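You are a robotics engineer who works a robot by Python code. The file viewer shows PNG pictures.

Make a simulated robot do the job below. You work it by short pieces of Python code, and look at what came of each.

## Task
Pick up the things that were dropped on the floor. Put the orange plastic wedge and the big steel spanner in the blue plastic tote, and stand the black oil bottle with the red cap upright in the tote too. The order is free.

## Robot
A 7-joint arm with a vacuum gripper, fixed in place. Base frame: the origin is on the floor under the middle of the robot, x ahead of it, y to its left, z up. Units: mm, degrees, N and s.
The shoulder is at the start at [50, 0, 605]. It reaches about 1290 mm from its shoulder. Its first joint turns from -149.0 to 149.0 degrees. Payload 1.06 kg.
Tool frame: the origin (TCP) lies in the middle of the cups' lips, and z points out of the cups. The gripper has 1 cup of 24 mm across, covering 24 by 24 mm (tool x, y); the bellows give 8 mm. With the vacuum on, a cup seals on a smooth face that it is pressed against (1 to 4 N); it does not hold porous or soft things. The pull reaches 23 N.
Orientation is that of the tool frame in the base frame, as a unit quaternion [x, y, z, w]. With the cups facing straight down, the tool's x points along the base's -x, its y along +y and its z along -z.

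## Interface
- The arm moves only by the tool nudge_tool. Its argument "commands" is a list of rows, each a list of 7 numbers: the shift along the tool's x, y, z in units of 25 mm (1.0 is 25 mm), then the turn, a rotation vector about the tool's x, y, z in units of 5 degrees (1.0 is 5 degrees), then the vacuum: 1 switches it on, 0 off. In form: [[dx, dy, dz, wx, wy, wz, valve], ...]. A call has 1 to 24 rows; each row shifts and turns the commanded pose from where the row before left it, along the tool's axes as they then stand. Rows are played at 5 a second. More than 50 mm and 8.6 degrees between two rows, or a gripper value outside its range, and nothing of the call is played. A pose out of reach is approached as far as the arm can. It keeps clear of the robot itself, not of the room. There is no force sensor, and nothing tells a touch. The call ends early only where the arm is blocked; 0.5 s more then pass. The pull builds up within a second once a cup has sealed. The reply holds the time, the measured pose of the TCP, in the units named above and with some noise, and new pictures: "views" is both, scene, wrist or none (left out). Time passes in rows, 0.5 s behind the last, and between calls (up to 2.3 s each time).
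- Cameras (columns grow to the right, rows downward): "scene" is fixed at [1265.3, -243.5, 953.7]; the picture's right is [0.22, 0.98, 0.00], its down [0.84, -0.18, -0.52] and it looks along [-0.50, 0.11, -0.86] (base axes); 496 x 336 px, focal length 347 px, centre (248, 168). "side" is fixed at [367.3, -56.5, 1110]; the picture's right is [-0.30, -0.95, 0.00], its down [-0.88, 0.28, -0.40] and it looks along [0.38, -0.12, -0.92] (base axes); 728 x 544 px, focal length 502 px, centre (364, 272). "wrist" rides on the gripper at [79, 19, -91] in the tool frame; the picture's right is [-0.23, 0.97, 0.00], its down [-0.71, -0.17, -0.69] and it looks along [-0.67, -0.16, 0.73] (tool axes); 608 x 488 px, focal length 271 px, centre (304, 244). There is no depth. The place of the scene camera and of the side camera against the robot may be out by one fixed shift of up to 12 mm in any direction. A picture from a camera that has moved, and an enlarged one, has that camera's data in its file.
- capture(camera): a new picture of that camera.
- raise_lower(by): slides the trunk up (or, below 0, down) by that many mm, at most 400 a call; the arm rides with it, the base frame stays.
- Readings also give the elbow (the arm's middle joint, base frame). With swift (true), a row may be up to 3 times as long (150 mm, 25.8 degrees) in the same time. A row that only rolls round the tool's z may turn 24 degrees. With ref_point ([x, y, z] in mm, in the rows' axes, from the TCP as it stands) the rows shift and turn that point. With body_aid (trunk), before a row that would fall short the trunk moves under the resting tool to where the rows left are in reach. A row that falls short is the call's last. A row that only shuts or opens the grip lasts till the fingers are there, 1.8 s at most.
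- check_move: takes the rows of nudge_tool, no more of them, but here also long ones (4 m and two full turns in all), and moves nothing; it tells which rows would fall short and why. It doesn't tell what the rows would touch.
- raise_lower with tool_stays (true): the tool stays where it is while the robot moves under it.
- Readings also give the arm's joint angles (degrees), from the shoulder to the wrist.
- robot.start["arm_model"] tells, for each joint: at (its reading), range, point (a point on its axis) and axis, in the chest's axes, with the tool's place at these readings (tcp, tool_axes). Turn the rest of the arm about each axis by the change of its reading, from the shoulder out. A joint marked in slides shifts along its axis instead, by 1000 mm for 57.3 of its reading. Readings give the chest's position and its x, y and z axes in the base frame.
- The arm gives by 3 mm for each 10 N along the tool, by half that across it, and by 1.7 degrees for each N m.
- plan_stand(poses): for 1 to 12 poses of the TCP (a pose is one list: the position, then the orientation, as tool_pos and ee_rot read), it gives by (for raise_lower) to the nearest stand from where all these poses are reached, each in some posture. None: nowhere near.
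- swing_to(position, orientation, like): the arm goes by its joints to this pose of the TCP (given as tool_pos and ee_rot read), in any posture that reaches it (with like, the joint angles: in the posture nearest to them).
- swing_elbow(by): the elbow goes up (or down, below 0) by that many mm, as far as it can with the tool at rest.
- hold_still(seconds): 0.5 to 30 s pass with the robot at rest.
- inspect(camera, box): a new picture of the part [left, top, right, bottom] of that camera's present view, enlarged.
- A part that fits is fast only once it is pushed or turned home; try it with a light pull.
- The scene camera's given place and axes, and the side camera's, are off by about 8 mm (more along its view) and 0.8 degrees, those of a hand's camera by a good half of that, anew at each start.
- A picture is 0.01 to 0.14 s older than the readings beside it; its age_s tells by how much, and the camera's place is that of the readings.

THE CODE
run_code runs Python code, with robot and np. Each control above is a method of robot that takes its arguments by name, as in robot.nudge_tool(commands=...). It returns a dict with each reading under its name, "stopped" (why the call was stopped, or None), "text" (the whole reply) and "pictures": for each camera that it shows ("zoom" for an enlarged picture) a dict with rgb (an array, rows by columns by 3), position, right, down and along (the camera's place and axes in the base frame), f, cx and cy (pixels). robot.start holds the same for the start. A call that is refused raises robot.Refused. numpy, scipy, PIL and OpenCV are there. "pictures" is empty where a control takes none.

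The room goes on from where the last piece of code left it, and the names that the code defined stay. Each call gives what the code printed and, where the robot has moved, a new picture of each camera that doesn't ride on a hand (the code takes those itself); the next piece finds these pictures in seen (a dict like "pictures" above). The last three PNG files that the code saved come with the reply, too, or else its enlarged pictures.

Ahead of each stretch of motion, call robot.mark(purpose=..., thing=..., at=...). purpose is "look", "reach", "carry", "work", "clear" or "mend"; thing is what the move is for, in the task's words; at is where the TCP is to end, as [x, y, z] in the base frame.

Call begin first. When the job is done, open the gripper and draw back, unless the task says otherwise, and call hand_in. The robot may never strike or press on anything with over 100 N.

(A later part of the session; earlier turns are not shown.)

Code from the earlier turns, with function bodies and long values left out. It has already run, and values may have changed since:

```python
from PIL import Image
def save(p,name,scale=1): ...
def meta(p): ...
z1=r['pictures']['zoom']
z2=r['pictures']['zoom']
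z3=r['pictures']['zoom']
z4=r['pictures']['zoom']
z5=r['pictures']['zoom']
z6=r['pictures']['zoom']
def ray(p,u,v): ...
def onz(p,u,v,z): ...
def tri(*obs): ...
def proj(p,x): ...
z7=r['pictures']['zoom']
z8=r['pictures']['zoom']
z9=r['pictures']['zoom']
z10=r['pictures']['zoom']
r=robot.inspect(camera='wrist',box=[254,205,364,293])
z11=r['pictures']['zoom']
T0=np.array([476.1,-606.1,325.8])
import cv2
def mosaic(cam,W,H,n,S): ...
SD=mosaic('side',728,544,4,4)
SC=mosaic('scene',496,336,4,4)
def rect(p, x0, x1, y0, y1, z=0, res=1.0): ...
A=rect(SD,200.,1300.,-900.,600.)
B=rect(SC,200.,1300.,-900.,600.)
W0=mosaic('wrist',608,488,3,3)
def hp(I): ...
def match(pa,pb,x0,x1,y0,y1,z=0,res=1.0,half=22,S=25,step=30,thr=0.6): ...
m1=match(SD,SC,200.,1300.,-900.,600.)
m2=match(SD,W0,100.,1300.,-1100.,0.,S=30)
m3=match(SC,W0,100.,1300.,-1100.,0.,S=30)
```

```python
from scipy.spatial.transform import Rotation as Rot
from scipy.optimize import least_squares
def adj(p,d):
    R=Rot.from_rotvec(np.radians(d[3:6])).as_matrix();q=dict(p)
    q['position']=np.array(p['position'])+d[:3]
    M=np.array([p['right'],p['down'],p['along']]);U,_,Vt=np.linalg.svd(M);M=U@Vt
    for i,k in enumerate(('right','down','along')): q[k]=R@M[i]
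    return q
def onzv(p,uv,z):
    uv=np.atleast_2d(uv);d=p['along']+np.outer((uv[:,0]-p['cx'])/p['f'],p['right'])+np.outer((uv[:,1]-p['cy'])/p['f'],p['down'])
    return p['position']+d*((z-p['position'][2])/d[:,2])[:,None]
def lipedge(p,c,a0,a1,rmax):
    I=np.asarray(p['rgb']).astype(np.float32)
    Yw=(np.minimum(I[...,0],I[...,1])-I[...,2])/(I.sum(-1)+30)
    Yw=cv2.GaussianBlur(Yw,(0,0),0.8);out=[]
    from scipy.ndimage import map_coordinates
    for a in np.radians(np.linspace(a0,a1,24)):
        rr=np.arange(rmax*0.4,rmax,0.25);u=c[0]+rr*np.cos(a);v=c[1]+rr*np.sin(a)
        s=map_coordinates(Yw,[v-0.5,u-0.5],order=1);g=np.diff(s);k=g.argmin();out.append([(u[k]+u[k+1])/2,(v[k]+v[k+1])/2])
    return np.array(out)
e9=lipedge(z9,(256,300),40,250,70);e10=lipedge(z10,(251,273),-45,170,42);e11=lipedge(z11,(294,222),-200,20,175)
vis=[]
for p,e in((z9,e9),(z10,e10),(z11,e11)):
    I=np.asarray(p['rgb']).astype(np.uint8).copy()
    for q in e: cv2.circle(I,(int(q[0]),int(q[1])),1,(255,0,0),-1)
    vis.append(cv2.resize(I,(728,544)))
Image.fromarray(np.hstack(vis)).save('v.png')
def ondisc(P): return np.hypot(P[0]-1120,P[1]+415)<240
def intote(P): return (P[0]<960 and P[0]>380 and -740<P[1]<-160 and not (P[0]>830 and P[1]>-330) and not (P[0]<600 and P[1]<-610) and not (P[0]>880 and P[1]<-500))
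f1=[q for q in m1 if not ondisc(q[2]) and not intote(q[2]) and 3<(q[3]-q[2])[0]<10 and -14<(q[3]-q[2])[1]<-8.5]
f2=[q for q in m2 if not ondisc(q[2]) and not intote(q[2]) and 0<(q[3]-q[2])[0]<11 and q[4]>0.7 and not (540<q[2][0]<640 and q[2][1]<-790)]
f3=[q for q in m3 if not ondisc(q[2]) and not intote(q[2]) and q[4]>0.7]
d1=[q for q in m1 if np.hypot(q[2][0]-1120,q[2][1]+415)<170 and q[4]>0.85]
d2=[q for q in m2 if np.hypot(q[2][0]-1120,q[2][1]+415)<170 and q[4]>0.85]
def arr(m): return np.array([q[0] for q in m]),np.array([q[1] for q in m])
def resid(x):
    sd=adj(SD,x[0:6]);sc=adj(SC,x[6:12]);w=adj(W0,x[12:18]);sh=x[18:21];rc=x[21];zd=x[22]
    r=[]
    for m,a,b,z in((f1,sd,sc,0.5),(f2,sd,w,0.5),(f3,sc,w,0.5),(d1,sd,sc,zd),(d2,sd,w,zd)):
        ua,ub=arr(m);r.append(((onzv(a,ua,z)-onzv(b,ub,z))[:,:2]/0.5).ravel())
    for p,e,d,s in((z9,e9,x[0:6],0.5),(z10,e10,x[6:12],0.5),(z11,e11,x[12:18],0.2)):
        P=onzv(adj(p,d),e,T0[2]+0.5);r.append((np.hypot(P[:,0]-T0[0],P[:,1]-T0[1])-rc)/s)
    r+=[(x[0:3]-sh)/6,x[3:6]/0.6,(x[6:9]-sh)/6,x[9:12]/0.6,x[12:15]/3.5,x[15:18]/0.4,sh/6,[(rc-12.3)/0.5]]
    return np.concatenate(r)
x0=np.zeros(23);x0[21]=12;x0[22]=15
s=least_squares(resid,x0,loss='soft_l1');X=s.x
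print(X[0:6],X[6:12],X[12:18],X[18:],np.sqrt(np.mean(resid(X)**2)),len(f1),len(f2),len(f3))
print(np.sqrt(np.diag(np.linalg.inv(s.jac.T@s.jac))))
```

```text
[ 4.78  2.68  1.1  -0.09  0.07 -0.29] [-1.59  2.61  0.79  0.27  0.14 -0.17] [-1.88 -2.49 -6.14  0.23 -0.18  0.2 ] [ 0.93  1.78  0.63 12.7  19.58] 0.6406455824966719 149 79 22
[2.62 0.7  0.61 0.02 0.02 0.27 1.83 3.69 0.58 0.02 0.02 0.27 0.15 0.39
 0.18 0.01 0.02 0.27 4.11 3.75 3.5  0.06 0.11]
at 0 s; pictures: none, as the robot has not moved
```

```python
def cs(p): return adj(p,X[0:6])
def cc(p): return adj(p,X[6:12])
print('cap',tri((cs(z3),177,170),(cc(z4),645/2,125/2)))
print('ring',tri((cs(z1),528,459),(cc(z2),143,54)))
print('24',tri((cs(z1),261,355),(cc(z2),286,127)))
print('tote rim',[tri((cs(z5),*a),(cc(z6),b[0]/2,b[1]/2)) for a,b in (((226,36),(484,560)),((86,294),(745,243)),((522,510),(328,30)),((633,210),(39,282)))])
print('tote floor', tri((cs(z5),297,346),(cc(z6),494/2,369/2)), tri((cs(z5),330,358),(cc(z6),460/2,353/2)), tri((cs(z5),499,282),(cc(z6),231/2,374/2)))
print('tote floor corners',onz(cs(z5),212,131,4),onz(cs(z5),547,279,4),onz(cc(z6),386/2,187/2,4))
# text on spanner: height by correlation
def heightfit(pa,pb,x0,x1,y0,y1,zs,res=0.4):
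    o=[]
    for z in zs:
        a=hp(rect(pa,x0,x1,y0,y1,z,res));b=hp(rect(pb,x0,x1,y0,y1,z,res));o.append(np.corrcoef(a.ravel(),b.ravel())[0,1])
    return zs[int(np.argmax(o))],max(o)
r=robot.inspect(camera='side',box=[255,205,377,296]); sp_s=r['pictures']['zoom']
r=robot.inspect(camera='scene',box=[218,188,318,256]); sp_c=r['pictures']['zoom']
A=rect(cs(sp_s),770.,1010.,-230.,40.,7,0.3);B=rect(cc(sp_c),770.,1010.,-230.,40.,7,0.3)
Image.fromarray(np.hstack([A,B])).save('A.png')
A=rect(cs(z7),970.,1140.,-140.,-40.,18,0.2);B=rect(cc(z8),970.,1140.,-140.,-40.,18,0.2)
Image.fromarray(np.hstack([A,B])).save('B.png')
Image.fromarray(np.hstack(vis)).save('v.png')
```

```text
cap (array([822.2, 372.9, 226.2]), [0.1, 0.1])
ring (array([ 807.6, -191.7,   14.8]), [0.3, 0.3])
24 (array([927.9, -53.9,   9.6]), [0.6, 0.6])
tote rim [(array([ 862.2, -352.5,  177.9]), [0.6, 0.6]), (array([ 664.5, -154.6,  180.7]), [0.0, 0.0]), (array([ 395.6, -422.4,  177.8]), [0.3, 0.3]), (array([ 593.7, -622.3,  179.8]), [1.4, 1.4])]
tote floor (array([ 607.4, -352.5,    3.3]), [0.1, 0.1]) (array([ 586.5, -377.7,    3.7]), [0.4, 0.4]) (array([ 598., -544.,   47.]), [3.3, 3.3])
tote floor corners [ 850.28 -354.47    4.  ] [ 595.25 -614.35    4.  ] [ 402.05 -423.36    4.  ]
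at 0 s; pictures: A.png, B.png
```

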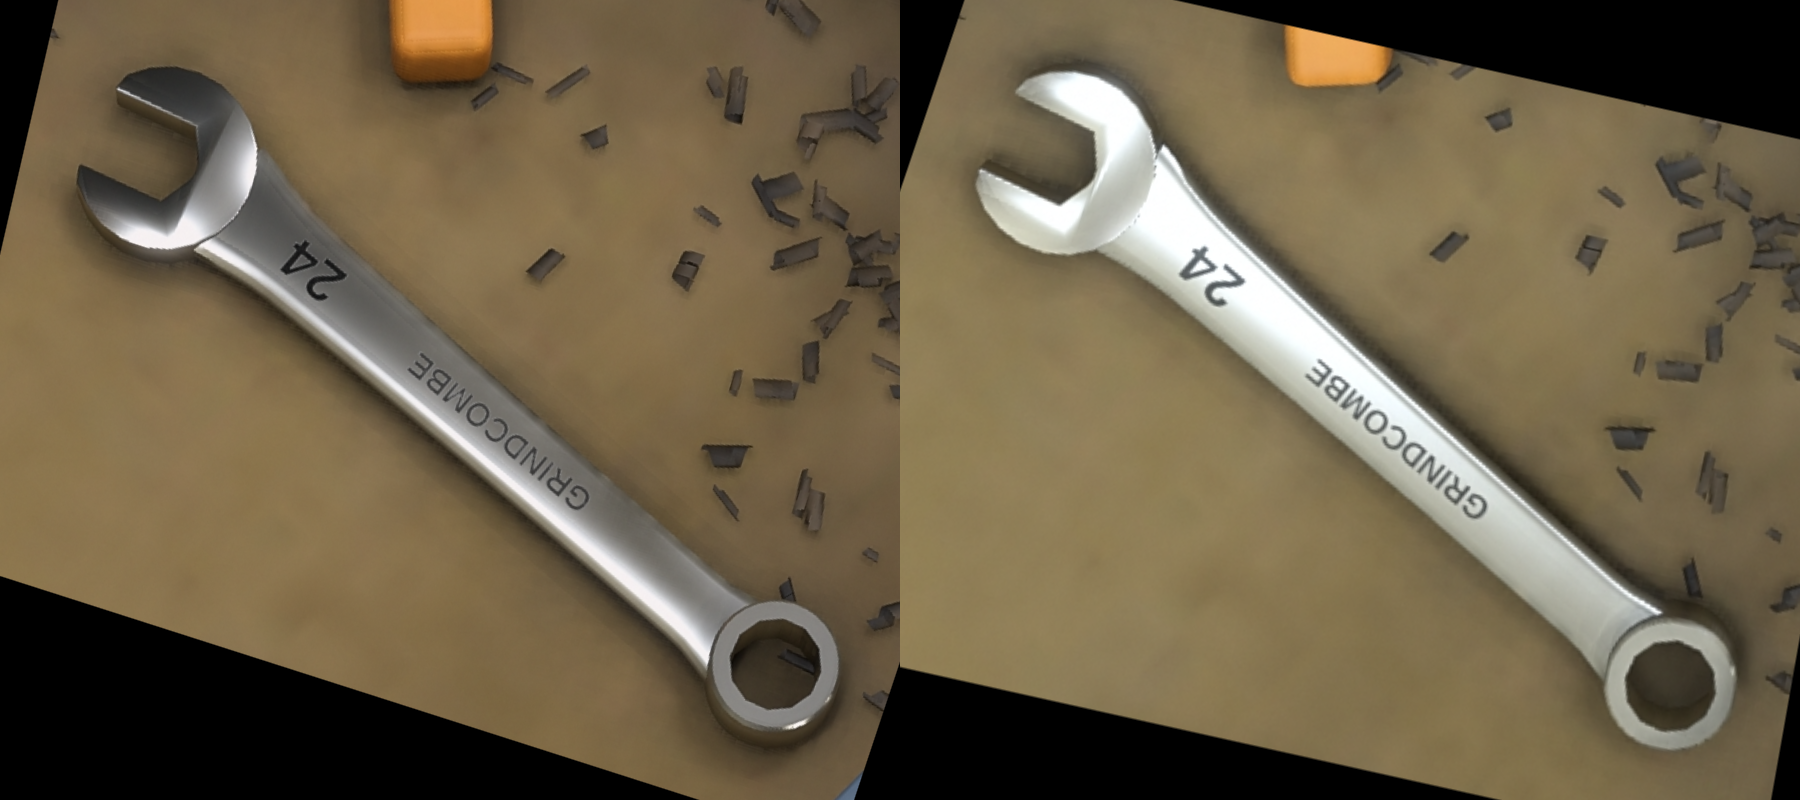

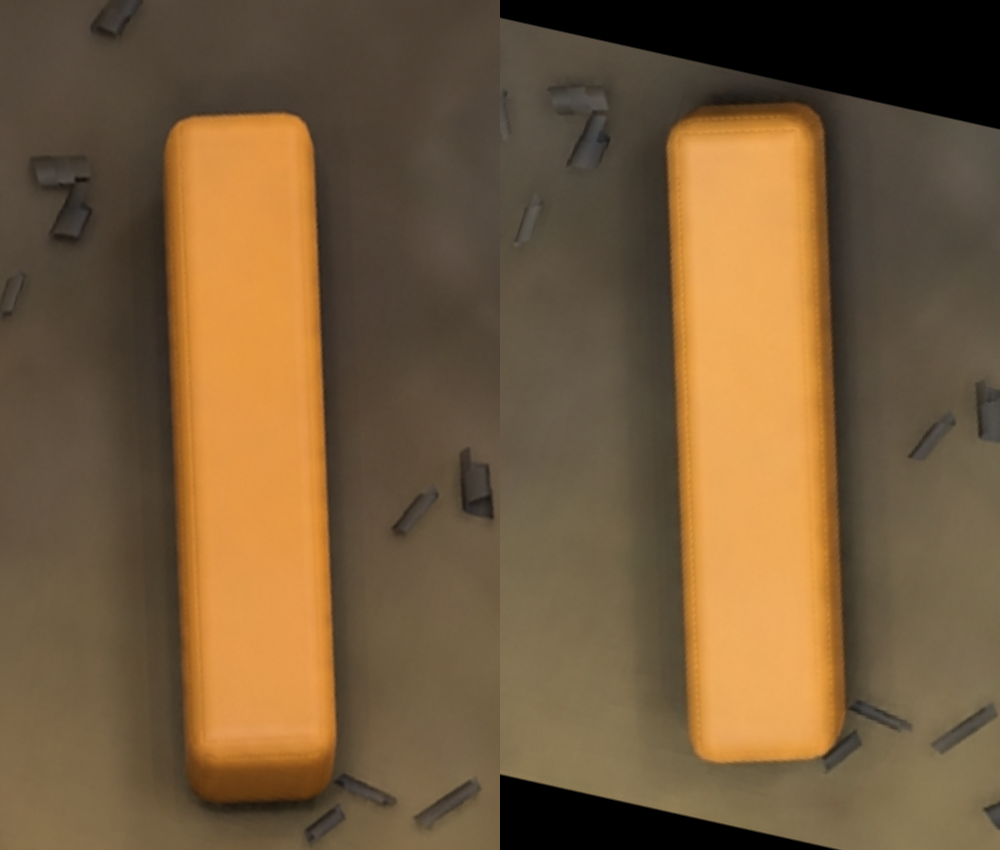

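```python
S0=robot.start['pictures']
print('pipe end',tri((cs(S0['side']),51,223),(cc(S0['scene']),478,162)))
print('pipe bend',tri((cs(S0['side']),49,262),(cc(S0['scene']),465,139)))
print('brass',tri((cs(S0['side']),97,171),(cc(S0['scene']),458,202)))
print('bolt',tri((cs(S0['side']),124,174),(cc(S0['scene']),441,243)))
# spanner in its own frame
def rectd(p,c,ang,L,Wd,z,res):
    a=np.radians(ang);e1=np.array([np.cos(a),np.sin(a),0]);e2=np.array([-np.sin(a),np.cos(a),0])
    s_,t_=np.meshgrid(np.arange(-L,L,res),np.arange(Wd,-Wd,-res))
    Q=np.array([c[0],c[1],z])+s_[...,None]*e1+t_[...,None]*e2-p['position'];d=Q@p['along']
    u=p['cx']+p['f']*(Q@p['right'])/d-0.5;v=p['cy']+p['f']*(Q@p['down'])/d-0.5
    I=cv2.remap(np.asarray(p['rgb']).astype(np.uint8),u.astype(np.float32),v.astype(np.float32),cv2.INTER_LINEAR)
    h,w=I.shape[:2];cv2.circle(I,(w//2,h//2),int(12/res),(255,0,0),1);cv2.line(I,(0,h//2),(w,h//2),(0,255,0),1)
    return I
Image.fromarray(np.vstack([rectd(cs(sp_s),(890,-95.5),49.3,155,35,10.5,0.2),rectd(cc(sp_c),(890,-95.5),49.3,155,35,10.5,0.2)])).save('A.png')

Rdown=Rot.from_quat([0,1,0,0])
def Ryaw(y): return Rot.from_euler('z',y,degrees=True)*Rdown
cmd={'p':np.array([476.1,-606.1,325.8]),'yaw':0.0}
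def bez(P,n=400):
    P=np.array(P,float);t=np.linspace(0,1,n)[:,None,None];Q=np.repeat(P[None],n,0)
    while Q.shape[1]>1: Q=(1-t)*Q[:,:-1]+t*Q[:,1:]
    return Q[:,0]
def sample(C,vmax=46,acc=14,vend=0):
    s=np.r_[0,np.cumsum(np.linalg.norm(np.diff(C,axis=0),axis=1))];L=s[-1]
    ss=np.linspace(0,L,4000);sm=(ss[1:]+ss[:-1])/2
    v=np.minimum(vmax,np.minimum(np.sqrt(2*acc*sm),np.sqrt(vend**2+2*acc*(L-sm))))
    t=np.r_[0,np.cumsum(np.diff(ss)/v)];n=int(np.ceil(t[-1]))
    sk=np.interp(np.linspace(0,t[-1],n+1)[1:],t,ss)
    return np.array([np.interp(sk,s,C[:,i]) for i in range(3)]).T,sk/L
def mkrows(pts,yaws,valve,start=None):
    st=start or cmd;p=st['p'].copy();y=st['yaw'];rows=[]
    vs=valve if hasattr(valve,'__len__') else [valve]*len(pts)
    for q,yy,vv in zip(pts,yaws,vs):
        d=Ryaw(y).inv().apply(q-p)/25
        rows.append([float(d[0]),float(d[1]),float(d[2]),0.,0.,float(-(yy-y)/5),int(vv)]);p=np.array(q,float);y=yy
    return rows
def smooth(f,a=0,b=1):
    f=np.clip((f-a)/(b-a),0,1);return f*f*(3-2*f)
def play(pts,yaws,valve,views='none'):
    rows=mkrows(pts,yaws,valve)
    assert len(rows)<=24,len(rows)
    r=robot.nudge_tool(commands=rows,**({} if views=='none' else {'views':views}))
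    cmd['p']=np.array(pts[-1],float);cmd['yaw']=float(yaws[-1])
    print(r['text']);print('stopped',r['stopped'],'cmd',cmd)
    return r
TC=np.array([628.5,-388.]);U=np.array([1,1])/2**.5;V=np.array([1,-1])/2**.5
def uv(P): P=np.atleast_2d(P);return np.c_[(P[:,:2]-TC)@U,(P[:,:2]-TC)@V,P[:,2]]
def tote(u,v,z): return np.r_[TC+u*U+v*V,z]
pts,f=sample(bez([cmd['p'],[700,-330,330],[890,-95.5,340],[890,-95.5,200],[890,-95.5,45]]))
print(len(pts));print(uv(pts))
print(robot.check_move(commands=mkrows(pts,0*f,0))['text'])
```

```text
pipe end (array([972.3, 354.3, 300.6]), [0.4, 0.4])
pipe bend (array([901.6, 370.7, 287.7]), [1.1, 1.1])
brass (array([1054.6,  256.8,  307. ]), [2.4, 2.4])
bolt (array([1107.8,  238.5,  214.7]), [3.1, 3.1])
22
[[-254.76   45.7   325.89]
 [-234.53   43.59  326.14]
 [-201.29   40.12  326.54]
 [-157.84   35.58  327.  ]
 [-113.61   30.96  327.28]
 [ -69.37   26.34  327.22]
 [ -25.15   21.71  326.66]
 [  19.07   17.09  325.43]
 [  63.25   12.47  323.27]
 [ 107.35    7.85  319.87]
 [ 151.28    3.26  314.79]
 [ 194.9    -1.31  307.41]
 [ 237.84   -5.8   296.81]
 [ 279.37  -10.15  281.62]
 [ 317.91  -14.19  259.93]
 [ 350.36  -17.59  229.91]
 [ 373.13  -19.97  191.96]
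 [ 385.58  -21.28  149.38]
 [ 390.57  -21.8   106.  ]
 [ 391.63  -21.91   72.6 ]
 [ 391.74  -21.92   52.27]
 [ 391.74  -21.92   45.  ]]
every row is in reach
at 0 s; pictures: scene, side, A.png
```

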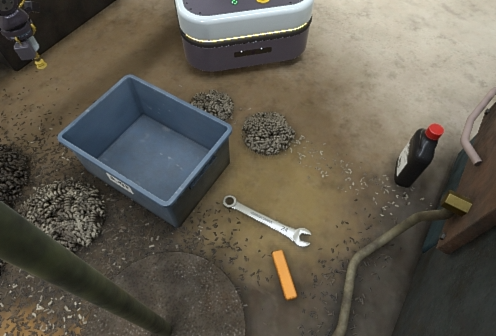

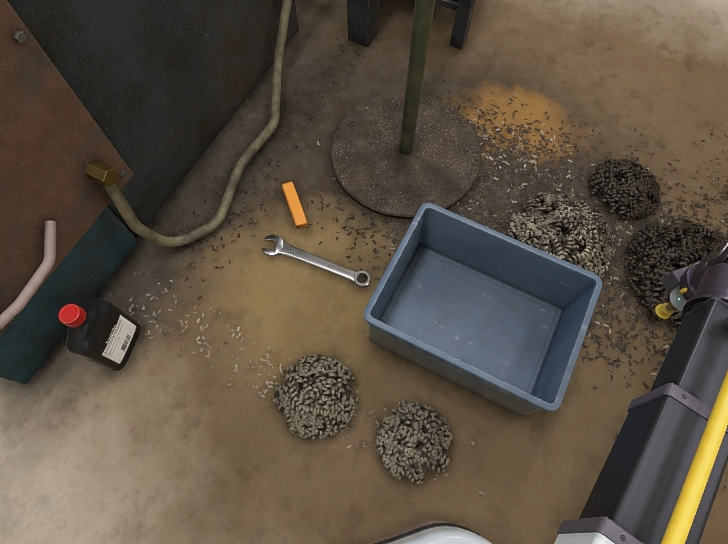

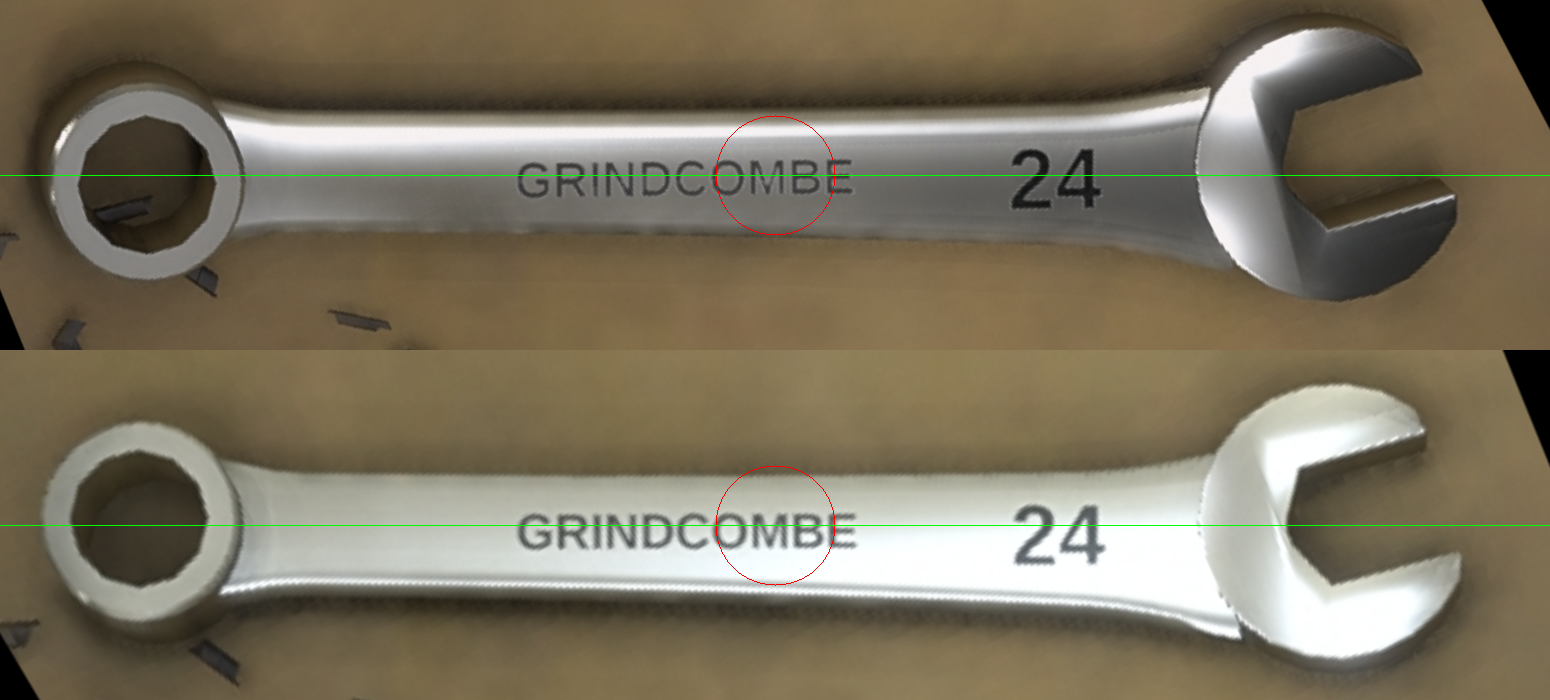

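```python
G1=np.array([890.6,-96.0,10.3])
robot.mark(purpose='reach',thing='big steel spanner',at=[890.6,-96.0,7])
pts,f=sample(bez([cmd['p'],[700,-330,330],[G1[0],G1[1],340],[G1[0],G1[1],200],[G1[0],G1[1],40]]))
r1=play(pts,0*f,0)
W1=mosaic('wrist',608,488,3,3)
T1=np.array(r1['tool_pos'])
def zoomat(cam,P,w,h):
    base=S0[cam] if cam!='wrist' else robot.capture(camera='wrist')['pictures']['wrist']
    c=proj(base,P);H,Wd=base['rgb'].shape[:2]
    l=int(np.clip(c[0]-w/2,0,Wd-w));t=int(np.clip(c[1]-h/2,0,H-h))
    return robot.inspect(camera=cam,box=[l,t,l+w,t+h])['pictures']['zoom']
c1=zoomat('scene',T1,83,56);s1=zoomat('side',T1,122,91)
save(c1,'c1.png',2);save(s1,'s1.png');Image.fromarray(W1['rgb']).resize((1216,976)).save('w.png')
```

```text
clock: 4.9
tool_pos: [889.9, -97.1, 40.8]
ee_rot: [0.0, 1.0, 0.0, 0.0]
joint angles: [6.6, 66.3, 13.2, 12.2, 0.0, -66.3, -6.6]
elbow: [797.3, -88.3, 272.0]
joints allow a turn about the tool's z of: [170.0, -160.0]
trunk travel left (down, up): [-100.0, 610.0]
chest position: [-0.3, 0.0, 605.0]
chest axes: [[1.0, 0.0, 0.0], [0.0, 1.0, 0.0], [0.0, 0.0, 1.0]]
stopped None cmd {'p': array([890.6, -96. ,  40. ]), 'yaw': 0.0}
at 5 s; pictures: scene, side, c1.png, s1.png, w.png
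```

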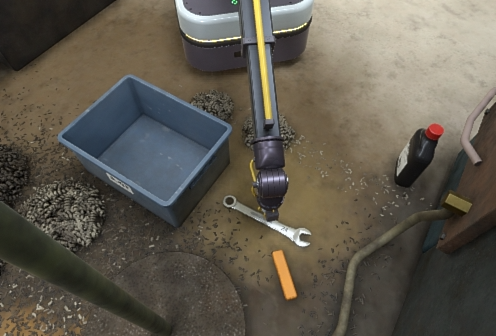

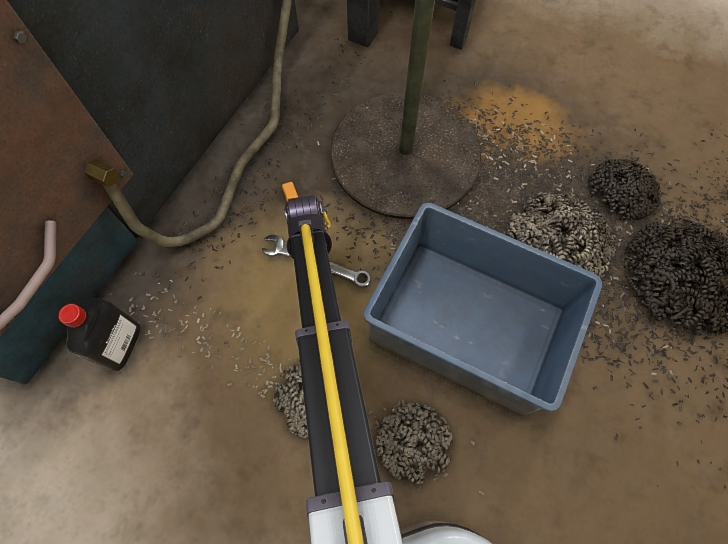

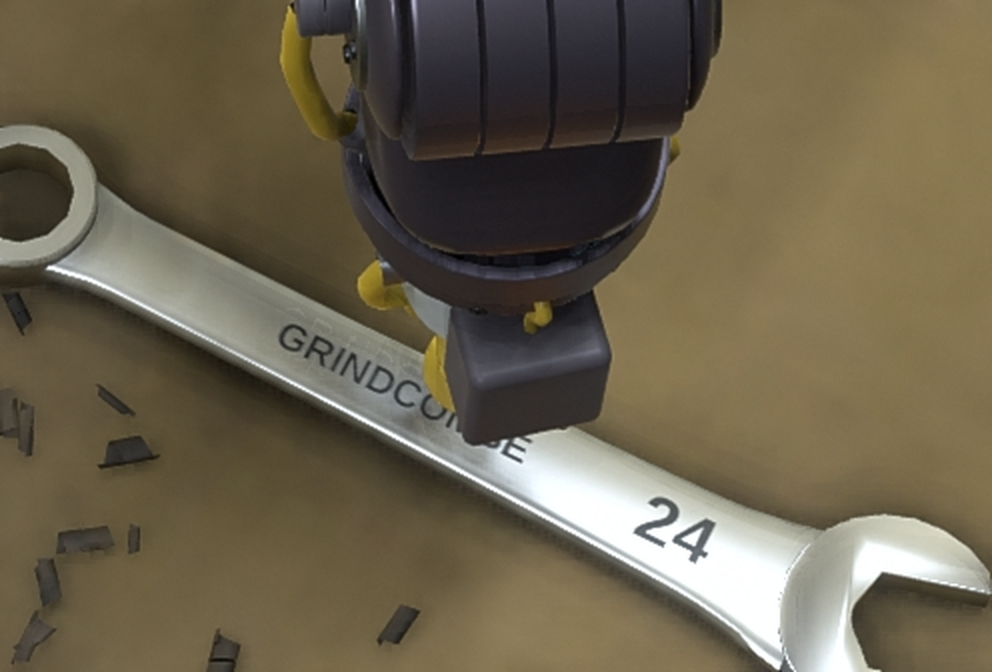

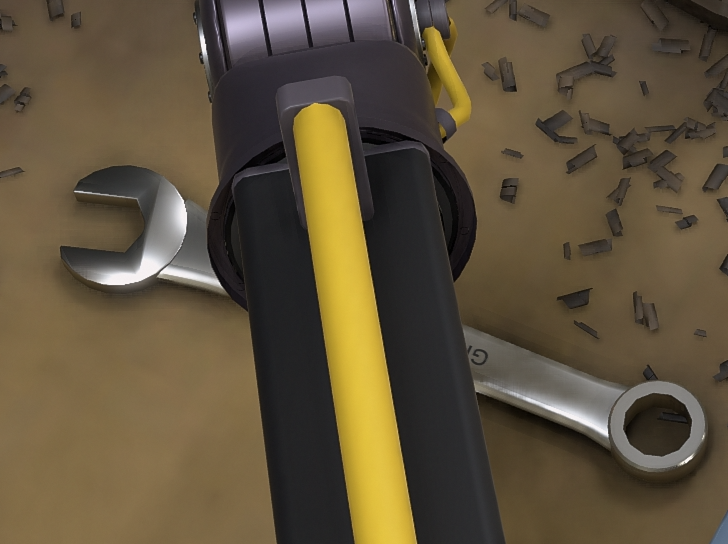

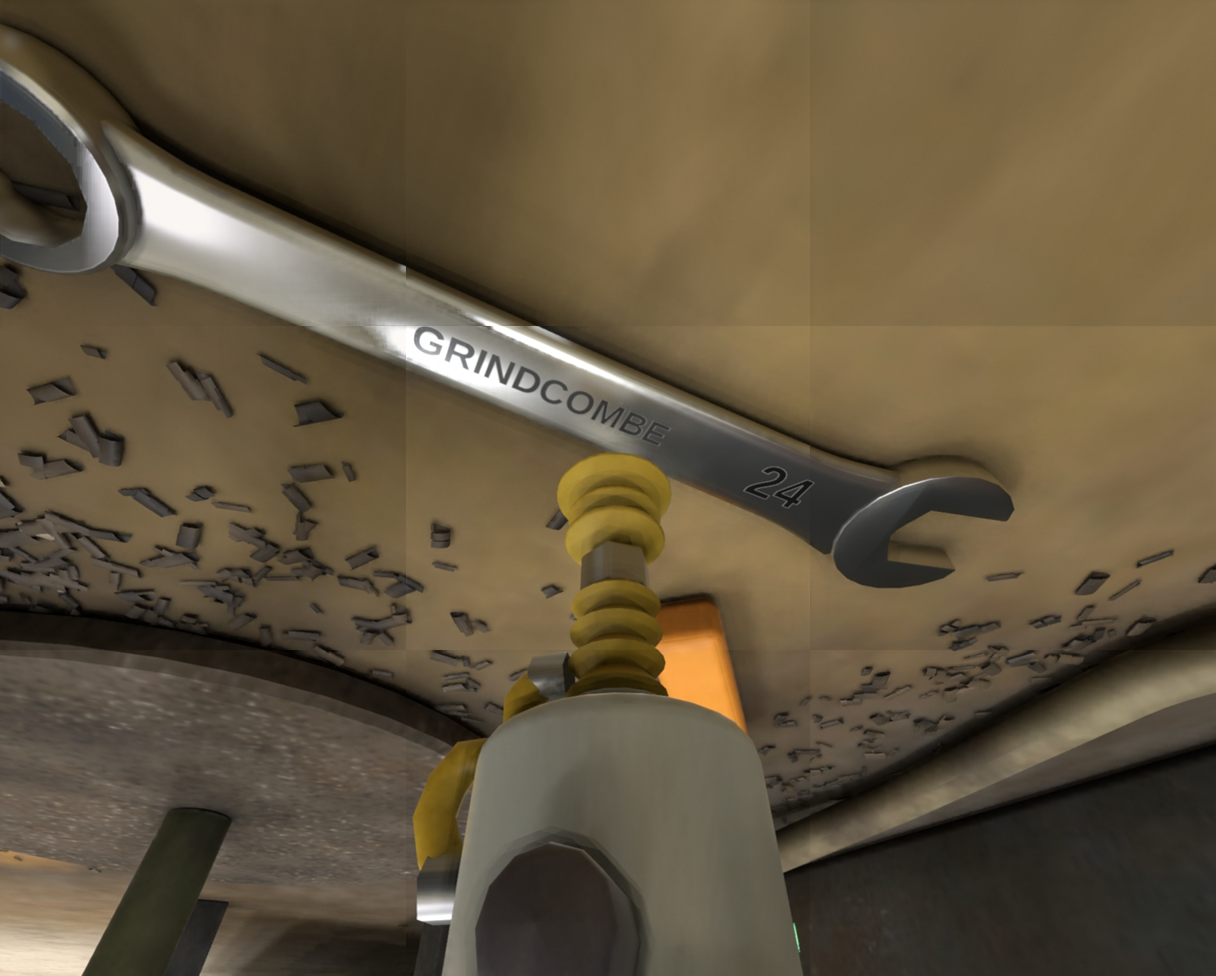

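```python
print(meta(W1), W1['position']-T1, W0['position']-T0)
def cw(p): return adj(p,X[12:18])
m4=match(cs(SD),cw(W1),780.,1200.,-350.,200.,z=0.5,res=0.5,half=26,S=20,step=24)
m5=match(cc(SC),cw(W1),780.,1200.,-350.,200.,z=0.5,res=0.5,half=26,S=20,step=24)
for m in (m4,m5):
    D=np.array([q[3]-q[2] for q in m]);print(len(m),np.median(D,0),D.std(0))
for q in m4: print(q[2][:2],(q[3]-q[2])[:2],round(q[4],2))
Image.fromarray(np.vstack([rectd(cs(sp_s),G1,49.3,155,35,10.3,0.2),rectd(cw(W1),G1,49.3,155,35,10.3,0.2)])).save('A.png')
```

```text
{'position': array([812. , -76.6, 131.7]), 'right': array([ 0.23,  0.97, -0.  ]), 'down': array([ 0.71, -0.17,  0.68]), 'along': array([ 0.67, -0.16, -0.73]), 'f': 813.0, 'cx': 912.0, 'cy': 732.0, 'age_s': 0.032} [-77.9  20.5  90.9] [-79.1  20.   91.4]
139 [ 0.72 -0.23  0.  ] [1.4  1.41 0.  ]
91 [0.29 0.04 0.  ] [1.16 1.44 0.  ]
[1177.   -3.] [ 1.71 -1.1 ] 0.69
[1177.  -15.] [ 0.91 -1.27] 0.74
[1177.  -27.] [ 0.31 -1.2 ] 0.73
[1177.  -39.] [ 0.51 -1.06] 0.76
[1177.  -51.] [ 0.88 -1.18] 0.85
[1165.    9.] [ 1.7  -1.09] 0.63
[1165.  -27.] [ 0.3 -1. ] 0.7
[1165.  -39.] [ 0.68 -1.05] 0.66
[1165.  -51.] [ 1.23 -1.1 ] 0.68
[1153.  -27.] [ 0.28 -0.88] 0.71
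[1153.  -39.] [ 0.63 -0.95] 0.63
[1153.  -51.] [ 0.82 -1.33] 0.63
[1141.    9.] [ 1.41 -1.19] 0.74
[1141.   -3.] [ 0.99 -1.3 ] 0.7
[1141.  -15.] [ 0.88 -1.25] 0.72
[1141.  -27.] [ 0.55 -0.63] 0.74
[1129.    9.] [ 0.98 -1.03] 0.71
[1129.   -3.] [ 0.9  -1.01] 0.63
[1129.  -15.] [ 0.95 -1.21] 0.66
[1117.   21.] [ 0.65 -1.19] 0.69
[1117.    9.] [ 0.85 -0.74] 0.71
[1117.  -15.] [ 1.17 -1.14] 0.61
[1117.  -75.] [-4.01 -0.84] 0.63
[1105.  -27.] [ 1.51 -1.18] 0.63
[1105.  -39.] [ 0.22 -0.97] 0.71
[1093.  -27.] [ 1.54 -0.9 ] 0.64
[1093.  -39.] [-0.13 -1.17] 0.71
[1093.  -51.] [ 1.62 -1.49] 0.75
[1081.   -3.] [ 1.54 -1.35] 0.6
[1081.  -15.] [ 1.5  -1.29] 0.64
[1081.  -27.] [ 1.16 -0.84] 0.72
[1081.  -39.] [-0.63 -1.18] 0.72
[1069.    9.] [ 1.19 -0.95] 0.65
[1069.  -27.] [ 0.42 -1.29] 0.78
[1057.   57.] [ 1.69 -0.78] 0.6
[1057.   33.] [ 0.55 -0.9 ] 0.67
[1057.   21.] [ 0.59 -1.11] 0.7
[1057.    9.] [ 0.16 -1.47] 0.75
[1057.   -3.] [ 0.47 -1.4 ] 0.78
[1057.  -15.] [ 0.45 -1.39] 0.78
[1057.  -27.] [-0.22 -1.22] 0.81
[1045.   45.] [ 1.48 -0.55] 0.65
[1033.   69.] [ 1.39 -1.38] 0.62
[1033.   57.] [ 1.67 -0.87] 0.62
[1033.   45.] [ 1.62 -0.56] 0.64
[1033. -219.] [ 0.68 -0.58] 0.69
[1021.   69.] [ 1.49 -1.55] 0.75
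[1021.   57.] [ 1.77 -1.43] 0.74
[1021. -219.] [0.39 0.22] 0.63
[1009.   57.] [ 1.7  -1.45] 0.78
[1009. -183.] [ 0.03 -0.26] 0.68
[997.  57.] [ 1.11 -1.73] 0.93
[ 997. -171.] [0.15 0.01] 0.84
[ 997. -183.] [ 0.11 -0.07] 0.81
[ 997. -219.] [-0.18  0.47] 0.71
[ 985. -147.] [ 0.93 -0.43] 0.82
[ 985. -171.] [ 0.74 -0.23] 0.83
[ 985. -183.] [ 0.73 -0.34] 0.84
[ 985. -195.] [ 1.4  -0.79] 0.84
[973.  21.] [7.31 5.03] 0.97
[ 973. -135.] [0.37 0.13] 0.67
[ 973. -147.] [0.32 0.11] 0.88
[ 973. -171.] [ 0.75 -0.35] 0.84
[ 973. -183.] [ 0.81 -0.44] 0.86
[ 973. -195.] [ 1.19 -0.63] 0.8
[ 973. -267.] [0.29 0.51] 0.7
[961.  -3.] [6.39 3.28] 0.71
[ 961. -135.] [0.05 0.02] 0.68
[ 961. -147.] [-0.06  0.11] 0.9
[ 961. -159.] [0.16 0.53] 0.93
[ 961. -183.] [0.31 0.71] 0.81
[ 961. -195.] [0.61 0.47] 0.72
[ 961. -207.] [0.83 0.1 ] 0.65
[ 961. -219.] [0.13 0.01] 0.65
[ 961. -231.] [0.01 0.6 ] 0.92
[949. -39.] [5.56 1.53] 0.6
[ 949. -159.] [ 0.57 -0.14] 0.79
[ 949. -171.] [ 0.45 -0.09] 0.8
[ 949. -183.] [0.3  0.69] 0.79
[ 949. -195.] [0.36 0.43] 0.79
[ 949. -207.] [0.55 0.13] 0.75
[ 949. -219.] [0.56 0.18] 0.67
[ 949. -231.] [0.55 0.56] 0.74
[ 949. -243.] [0.49 0.61] 0.77
[937. -39.] [3.58 3.03] 0.6
[937. -51.] [5.51 1.02] 0.64
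[ 937. -159.] [ 1.22 -0.46] 0.86
[ 937. -171.] [ 1.06 -0.42] 0.84
[ 937. -183.] [0.15 0.32] 0.82
[ 937. -195.] [0.29 0.28] 0.81
[ 937. -207.] [ 0.48 -0.04] 0.74
[ 937. -219.] [ 0.56 -0.07] 0.67
[ 937. -231.] [0.62 0.16] 0.61
[ 937. -243.] [0.39 0.38] 0.65
[925. -39.] [-2.01 -5.24] 0.64
[ 925. -159.] [ 1.28 -0.65] 0.89
[ 925. -171.] [ 1.28 -0.66] 0.89
[ 925. -183.] [ 0.98 -0.56] 0.85
[ 925. -195.] [0.09 0.34] 0.81
[ 925. -207.] [ 0.54 -0.02] 0.77
[ 925. -219.] [0.5  0.19] 0.67
[ 925. -243.] [0.6  0.57] 0.65
[ 925. -279.] [0.68 0.89] 0.61
[ 925. -291.] [0.51 1.02] 0.66
[ 913. -171.] [ 0.81 -0.15] 0.85
[ 913. -183.] [ 1.12 -0.16] 0.92
[ 913. -195.] [0.65 0.63] 0.73
[ 913. -207.] [0.54 0.56] 0.78
[ 913. -219.] [0.25 0.51] 0.71
[ 913. -231.] [0.29 0.62] 0.69
[ 913. -243.] [0.75 0.28] 0.67
[ 913. -255.] [0.72 0.57] 0.64
[ 913. -267.] [0.53 0.48] 0.66
[901. -87.] [1.95 0.01] 0.8
[ 901. -111.] [ 3.35 -2.31] 0.77
[ 901. -183.] [0.89 0.19] 0.77
[ 901. -195.] [0.83 0.48] 0.72
[ 901. -207.] [0.8  0.48] 0.76
[ 901. -219.] [0.19 0.67] 0.77
[ 901. -231.] [0.42 1.03] 0.81
[ 901. -243.] [0.46 0.97] 0.7
[ 901. -255.] [0.4  0.92] 0.68
[889. -99.] [9.36 8.68] 0.74
[ 889. -111.] [ 2.47 -2.67] 0.62
[ 889. -123.] [ 2.46 -3.24] 0.81
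[ 889. -171.] [1.09 0.26] 0.87
[ 889. -183.] [1.03 0.31] 0.82
[ 889. -195.] [0.97 0.42] 0.77
[ 889. -207.] [0.93 0.53] 0.82
[ 889. -219.] [0.26 1.16] 0.86
[ 889. -231.] [0.48 1.1 ] 0.82
[ 889. -243.] [0.51 1.13] 0.75
[ 877. -135.] [ 1.68 -4.01] 0.72
[ 877. -183.] [0.99 0.47] 0.85
[ 877. -195.] [1.03 0.43] 0.89
[ 865. -123.] [ 0.46 -2.65] 0.65
[ 865. -171.] [1.06 0.45] 0.66
[ 865. -183.] [0.86 0.52] 0.83
[ 829. -171.] [ 1.73 -1.05] 0.65
at 5 s; pictures: A.png
```

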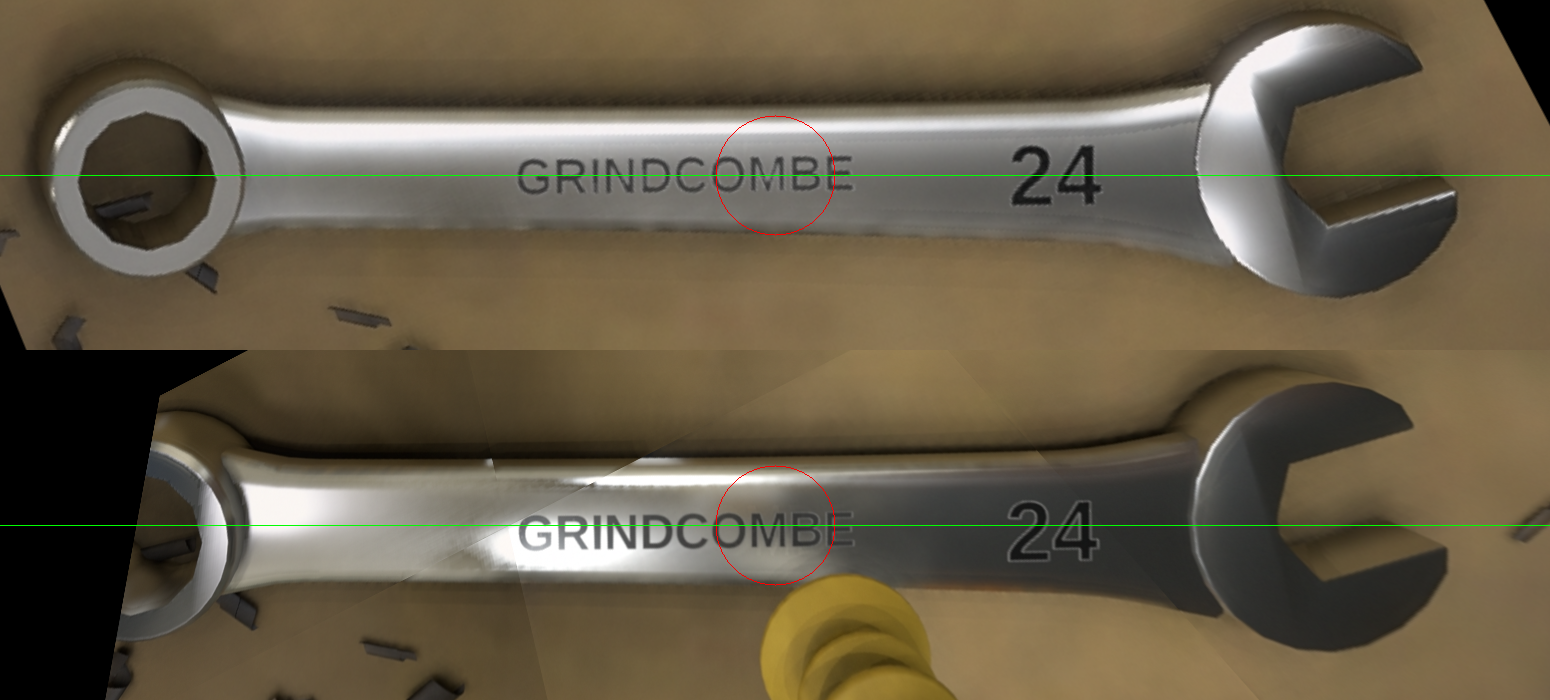

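```python
Pw=np.array([robot.capture(camera='wrist')['pictures']['wrist']['position'] for _ in range(6)]);print(Pw.mean(0),Pw.std(0))
pts,f=sample(bez([cmd['p'],[891.2,-96.5,25],[891.2,-96.5,6.0]]),vmax=12,acc=6)
pts=np.vstack([pts,pts[-1],pts[-1]])
val=[0]*(len(pts)-4)+[1]*4
r=play(pts,np.zeros(len(pts)),val)
w=robot.inspect(camera='wrist',box=[204,170,404,330])['pictures']['zoom'];save(w,'w.png');print(meta(w))
```

```text
[812.  -76.6 131.7] [0. 0. 0.]
clock: 6.4
tool_pos: [890.5, -97.4, 9.7]
ee_rot: [0.0, 1.0, -0.001, 0.0]
joint angles: [6.6, 64.6, 13.6, 12.6, -0.1, -64.6, -6.6]
elbow: [801.0, -87.1, 244.0]
joints allow a turn about the tool's z of: [170.0, -160.0]
trunk travel left (down, up): [-100.0, 610.0]
chest position: [-0.5, 0.1, 605.1]
chest axes: [[1.0, 0.0, 0.0004], [0.0, 1.0, -0.0001], [-0.0004, 0.0001, 1.0]]
stopped None cmd {'p': array([891.2, -96.5,   6. ]), 'yaw': 0.0}
{'position': array([812. , -77.9, 100.5]), 'right': array([ 0.23,  0.97, -0.  ]), 'down': array([ 0.71, -0.17,  0.69]), 'along': array([ 0.67, -0.16, -0.73]), 'f': 823.7, 'cx': 304.0, 'cy': 225.8, 'age_s': 0.044}
at 6 s; pictures: scene, side, w.png
```

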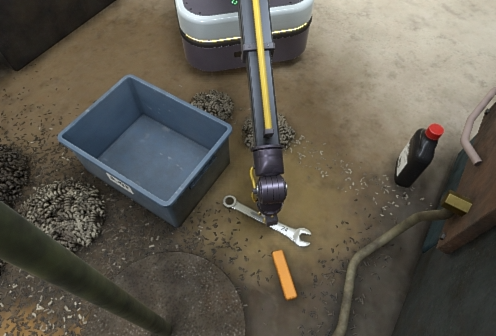

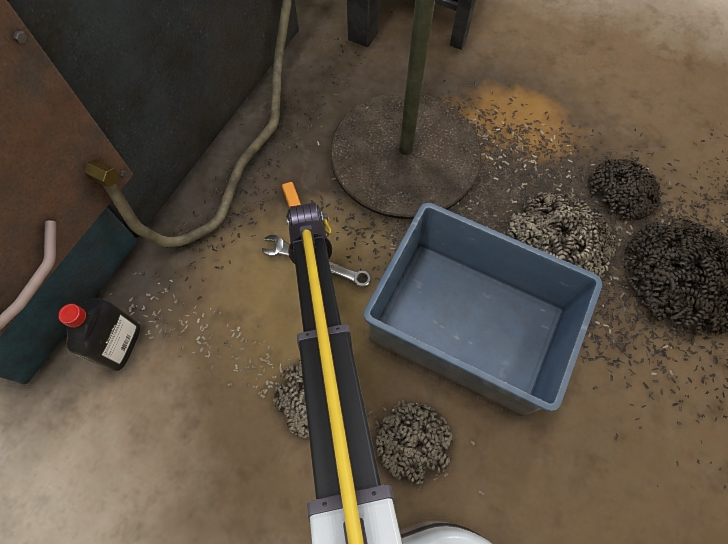

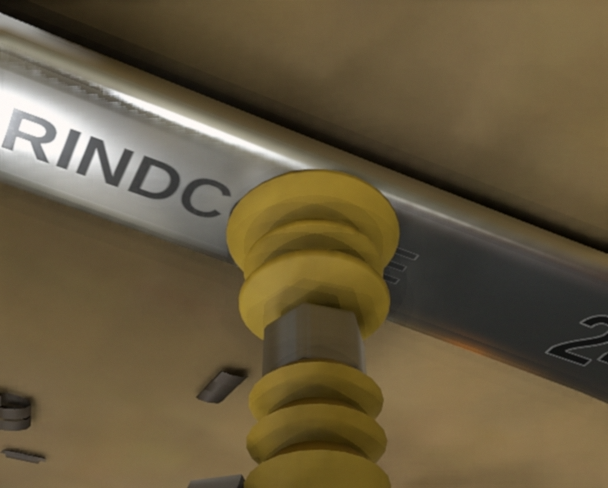

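```python
robot.mark(purpose='carry',thing='big steel spanner',at=[float(a) for a in tote(0,70,14)])
pts,f=sample(bez([cmd['p'],[891.2,-96.5,60]]),vmax=16,acc=5)
r=play(pts,0*f,1,views='wrist')
save(r['pictures']['wrist'],'w.png',2)
```

```text
clock: 8.1
tool_pos: [890.6, -97.2, 60.4]
ee_rot: [0.0, 1.0, 0.0, 0.0]
joint angles: [6.6, 67.5, 13.0, 12.0, 0.0, -67.5, -6.6]
elbow: [795.8, -84.6, 291.1]
joints allow a turn about the tool's z of: [170.0, -160.0]
trunk travel left (down, up): [-100.0, 610.0]
chest position: [-0.2, 0.0, 605.0]
chest axes: [[1.0, 0.0001, -0.0002], [-0.0001, 1.0, 0.0], [0.0002, 0.0, 1.0]]
stopped None cmd {'p': array([891.2, -96.5,  60. ]), 'yaw': 0.0}
at 8 s; pictures: scene, side, w.png
```

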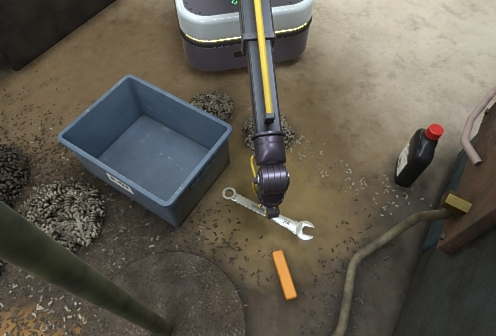

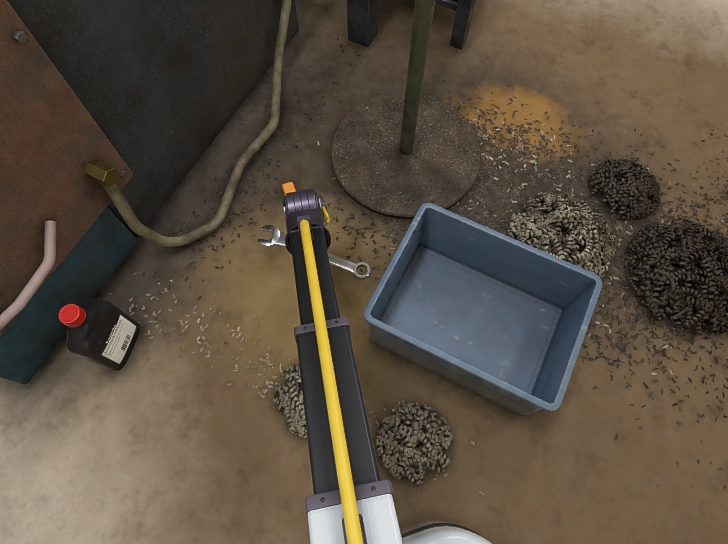

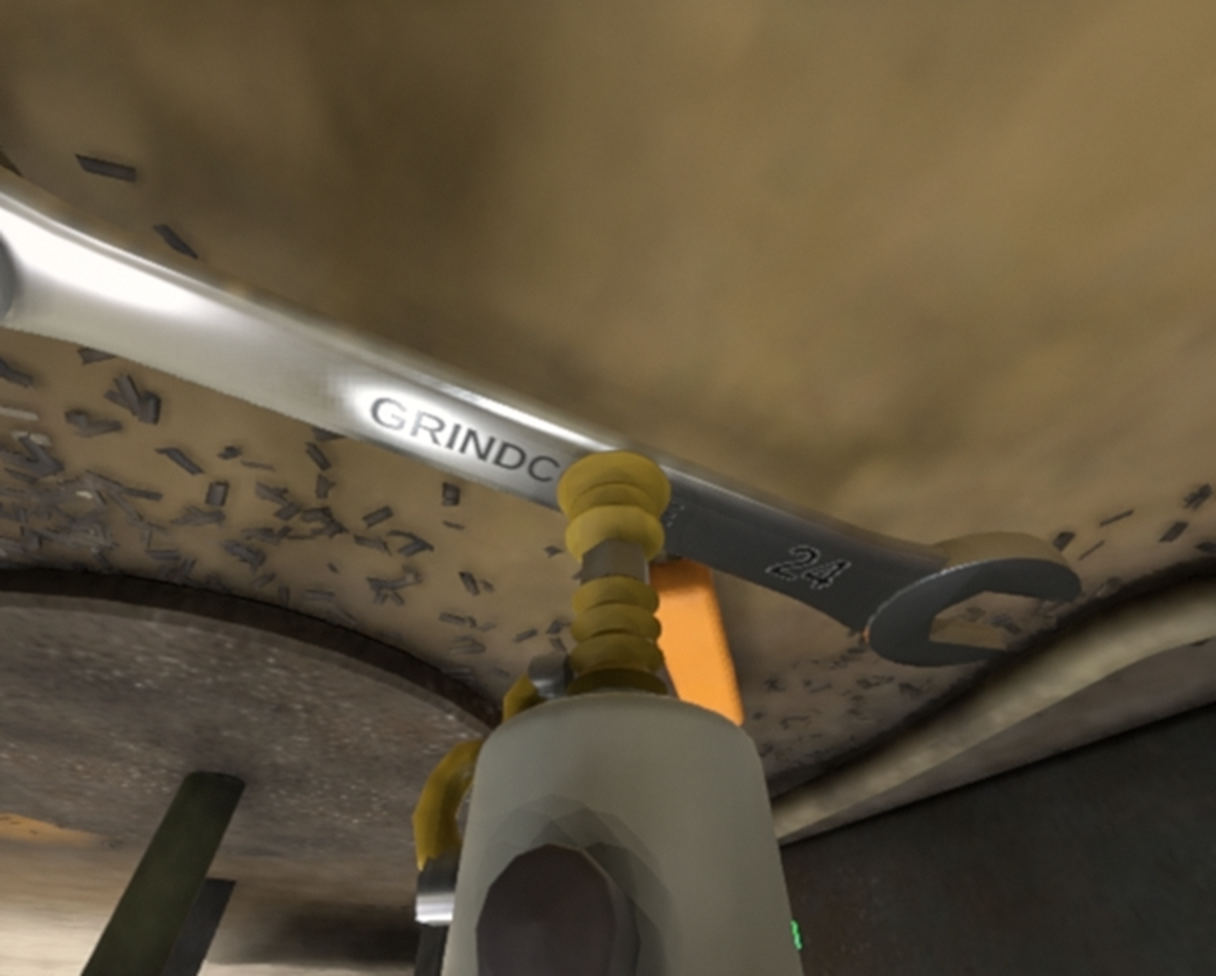

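```python
def rounded(P,rad):
    P=[np.array(p,float) for p in P];out=[P[0][None]]
    for i in range(1,len(P)-1):
        a,b,c=P[i-1],P[i],P[i+1];ri=rad[i-1]
        r1,r2=(ri,ri) if np.isscalar(ri) else ri
        out.append(bez([b+(a-b)/np.linalg.norm(a-b)*r1,b,b+(c-b)/np.linalg.norm(c-b)*r2],60))
    out.append(P[-1][None]);return np.vstack(out)
D1=tote(4,60,13.0)
C=rounded([cmd['p'],[891.2,-96.5,265],[D1[0],D1[1],265],D1],[(110,130),(130,110)])
pts,f=sample(C,vmax=46,acc=8)
print(len(pts));print(uv(pts))
yaws=-4.3*smooth(f,0.15,0.7)
chk=robot.check_move(commands=mkrows(pts,yaws,1))['text'];print(chk)
```

```text
23
[[391.88 -20.36  64.26]
 [391.88 -20.36  75.96]
 [391.88 -20.36  95.12]
 [391.88 -20.36 121.73]
 [391.87 -20.36 155.81]
 [386.14 -19.18 196.72]
 [363.66 -14.52 234.19]
 [326.3   -6.78 256.23]
 [283.65   2.06 264.32]
 [240.17  11.07 265.  ]
 [196.68  20.08 265.  ]
 [153.18  29.09 265.  ]
 [109.71  38.1  264.13]
 [ 67.19  46.91 255.39]
 [ 30.42  54.53 232.38]
 [  9.    58.96 194.26]
 [  4.    60.   150.3 ]
 [  4.    60.   108.81]
 [  4.    60.    74.73]
 [  4.    60.    48.12]
 [  4.    60.    28.96]
 [  4.    60.    17.26]
 [  4.    60.    13.  ]]
every row is in reach
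at 8 s; pictures: scene, side
```

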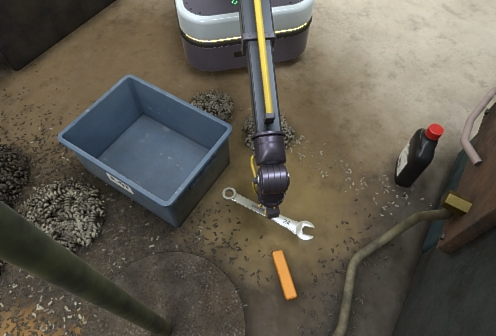

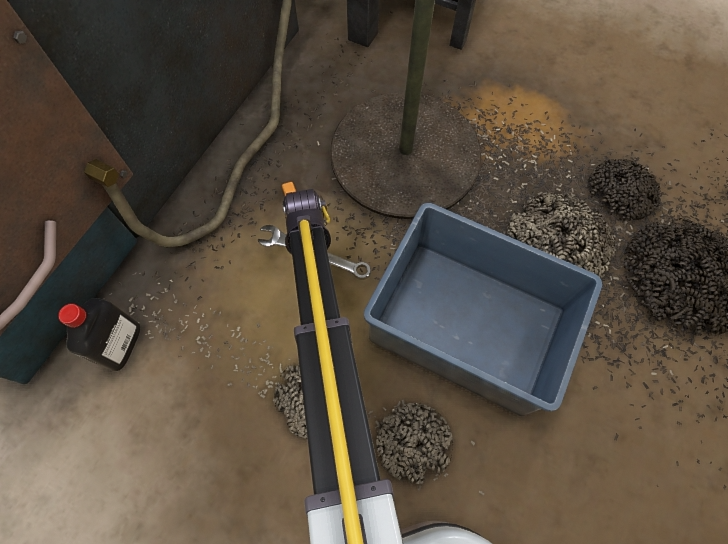

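```python
r=play(pts,yaws,1,views='wrist')
save(r['pictures']['wrist'],'w.png',2)
```

```text
clock: 13.0
tool_pos: [673.8, -428.7, 14.5]
ee_rot: [0.036, 0.999, -0.001, 0.001]
joint angles: [34.4, 62.3, 11.1, 10.3, -0.1, -62.2, -30.3]
elbow: [601.6, -377.8, 256.3]
joints allow a turn about the tool's z of: [200.0, -140.0]
trunk travel left (down, up): [-100.0, 610.0]
chest position: [-0.3, 0.0, 605.1]
chest axes: [[1.0, 0.0, 0.0], [0.0, 1.0, -0.0001], [0.0, 0.0001, 1.0]]
stopped None cmd {'p': array([ 673.75, -427.6 ,   13.  ]), 'yaw': -4.3}
at 13 s; pictures: scene, side, w.png
```

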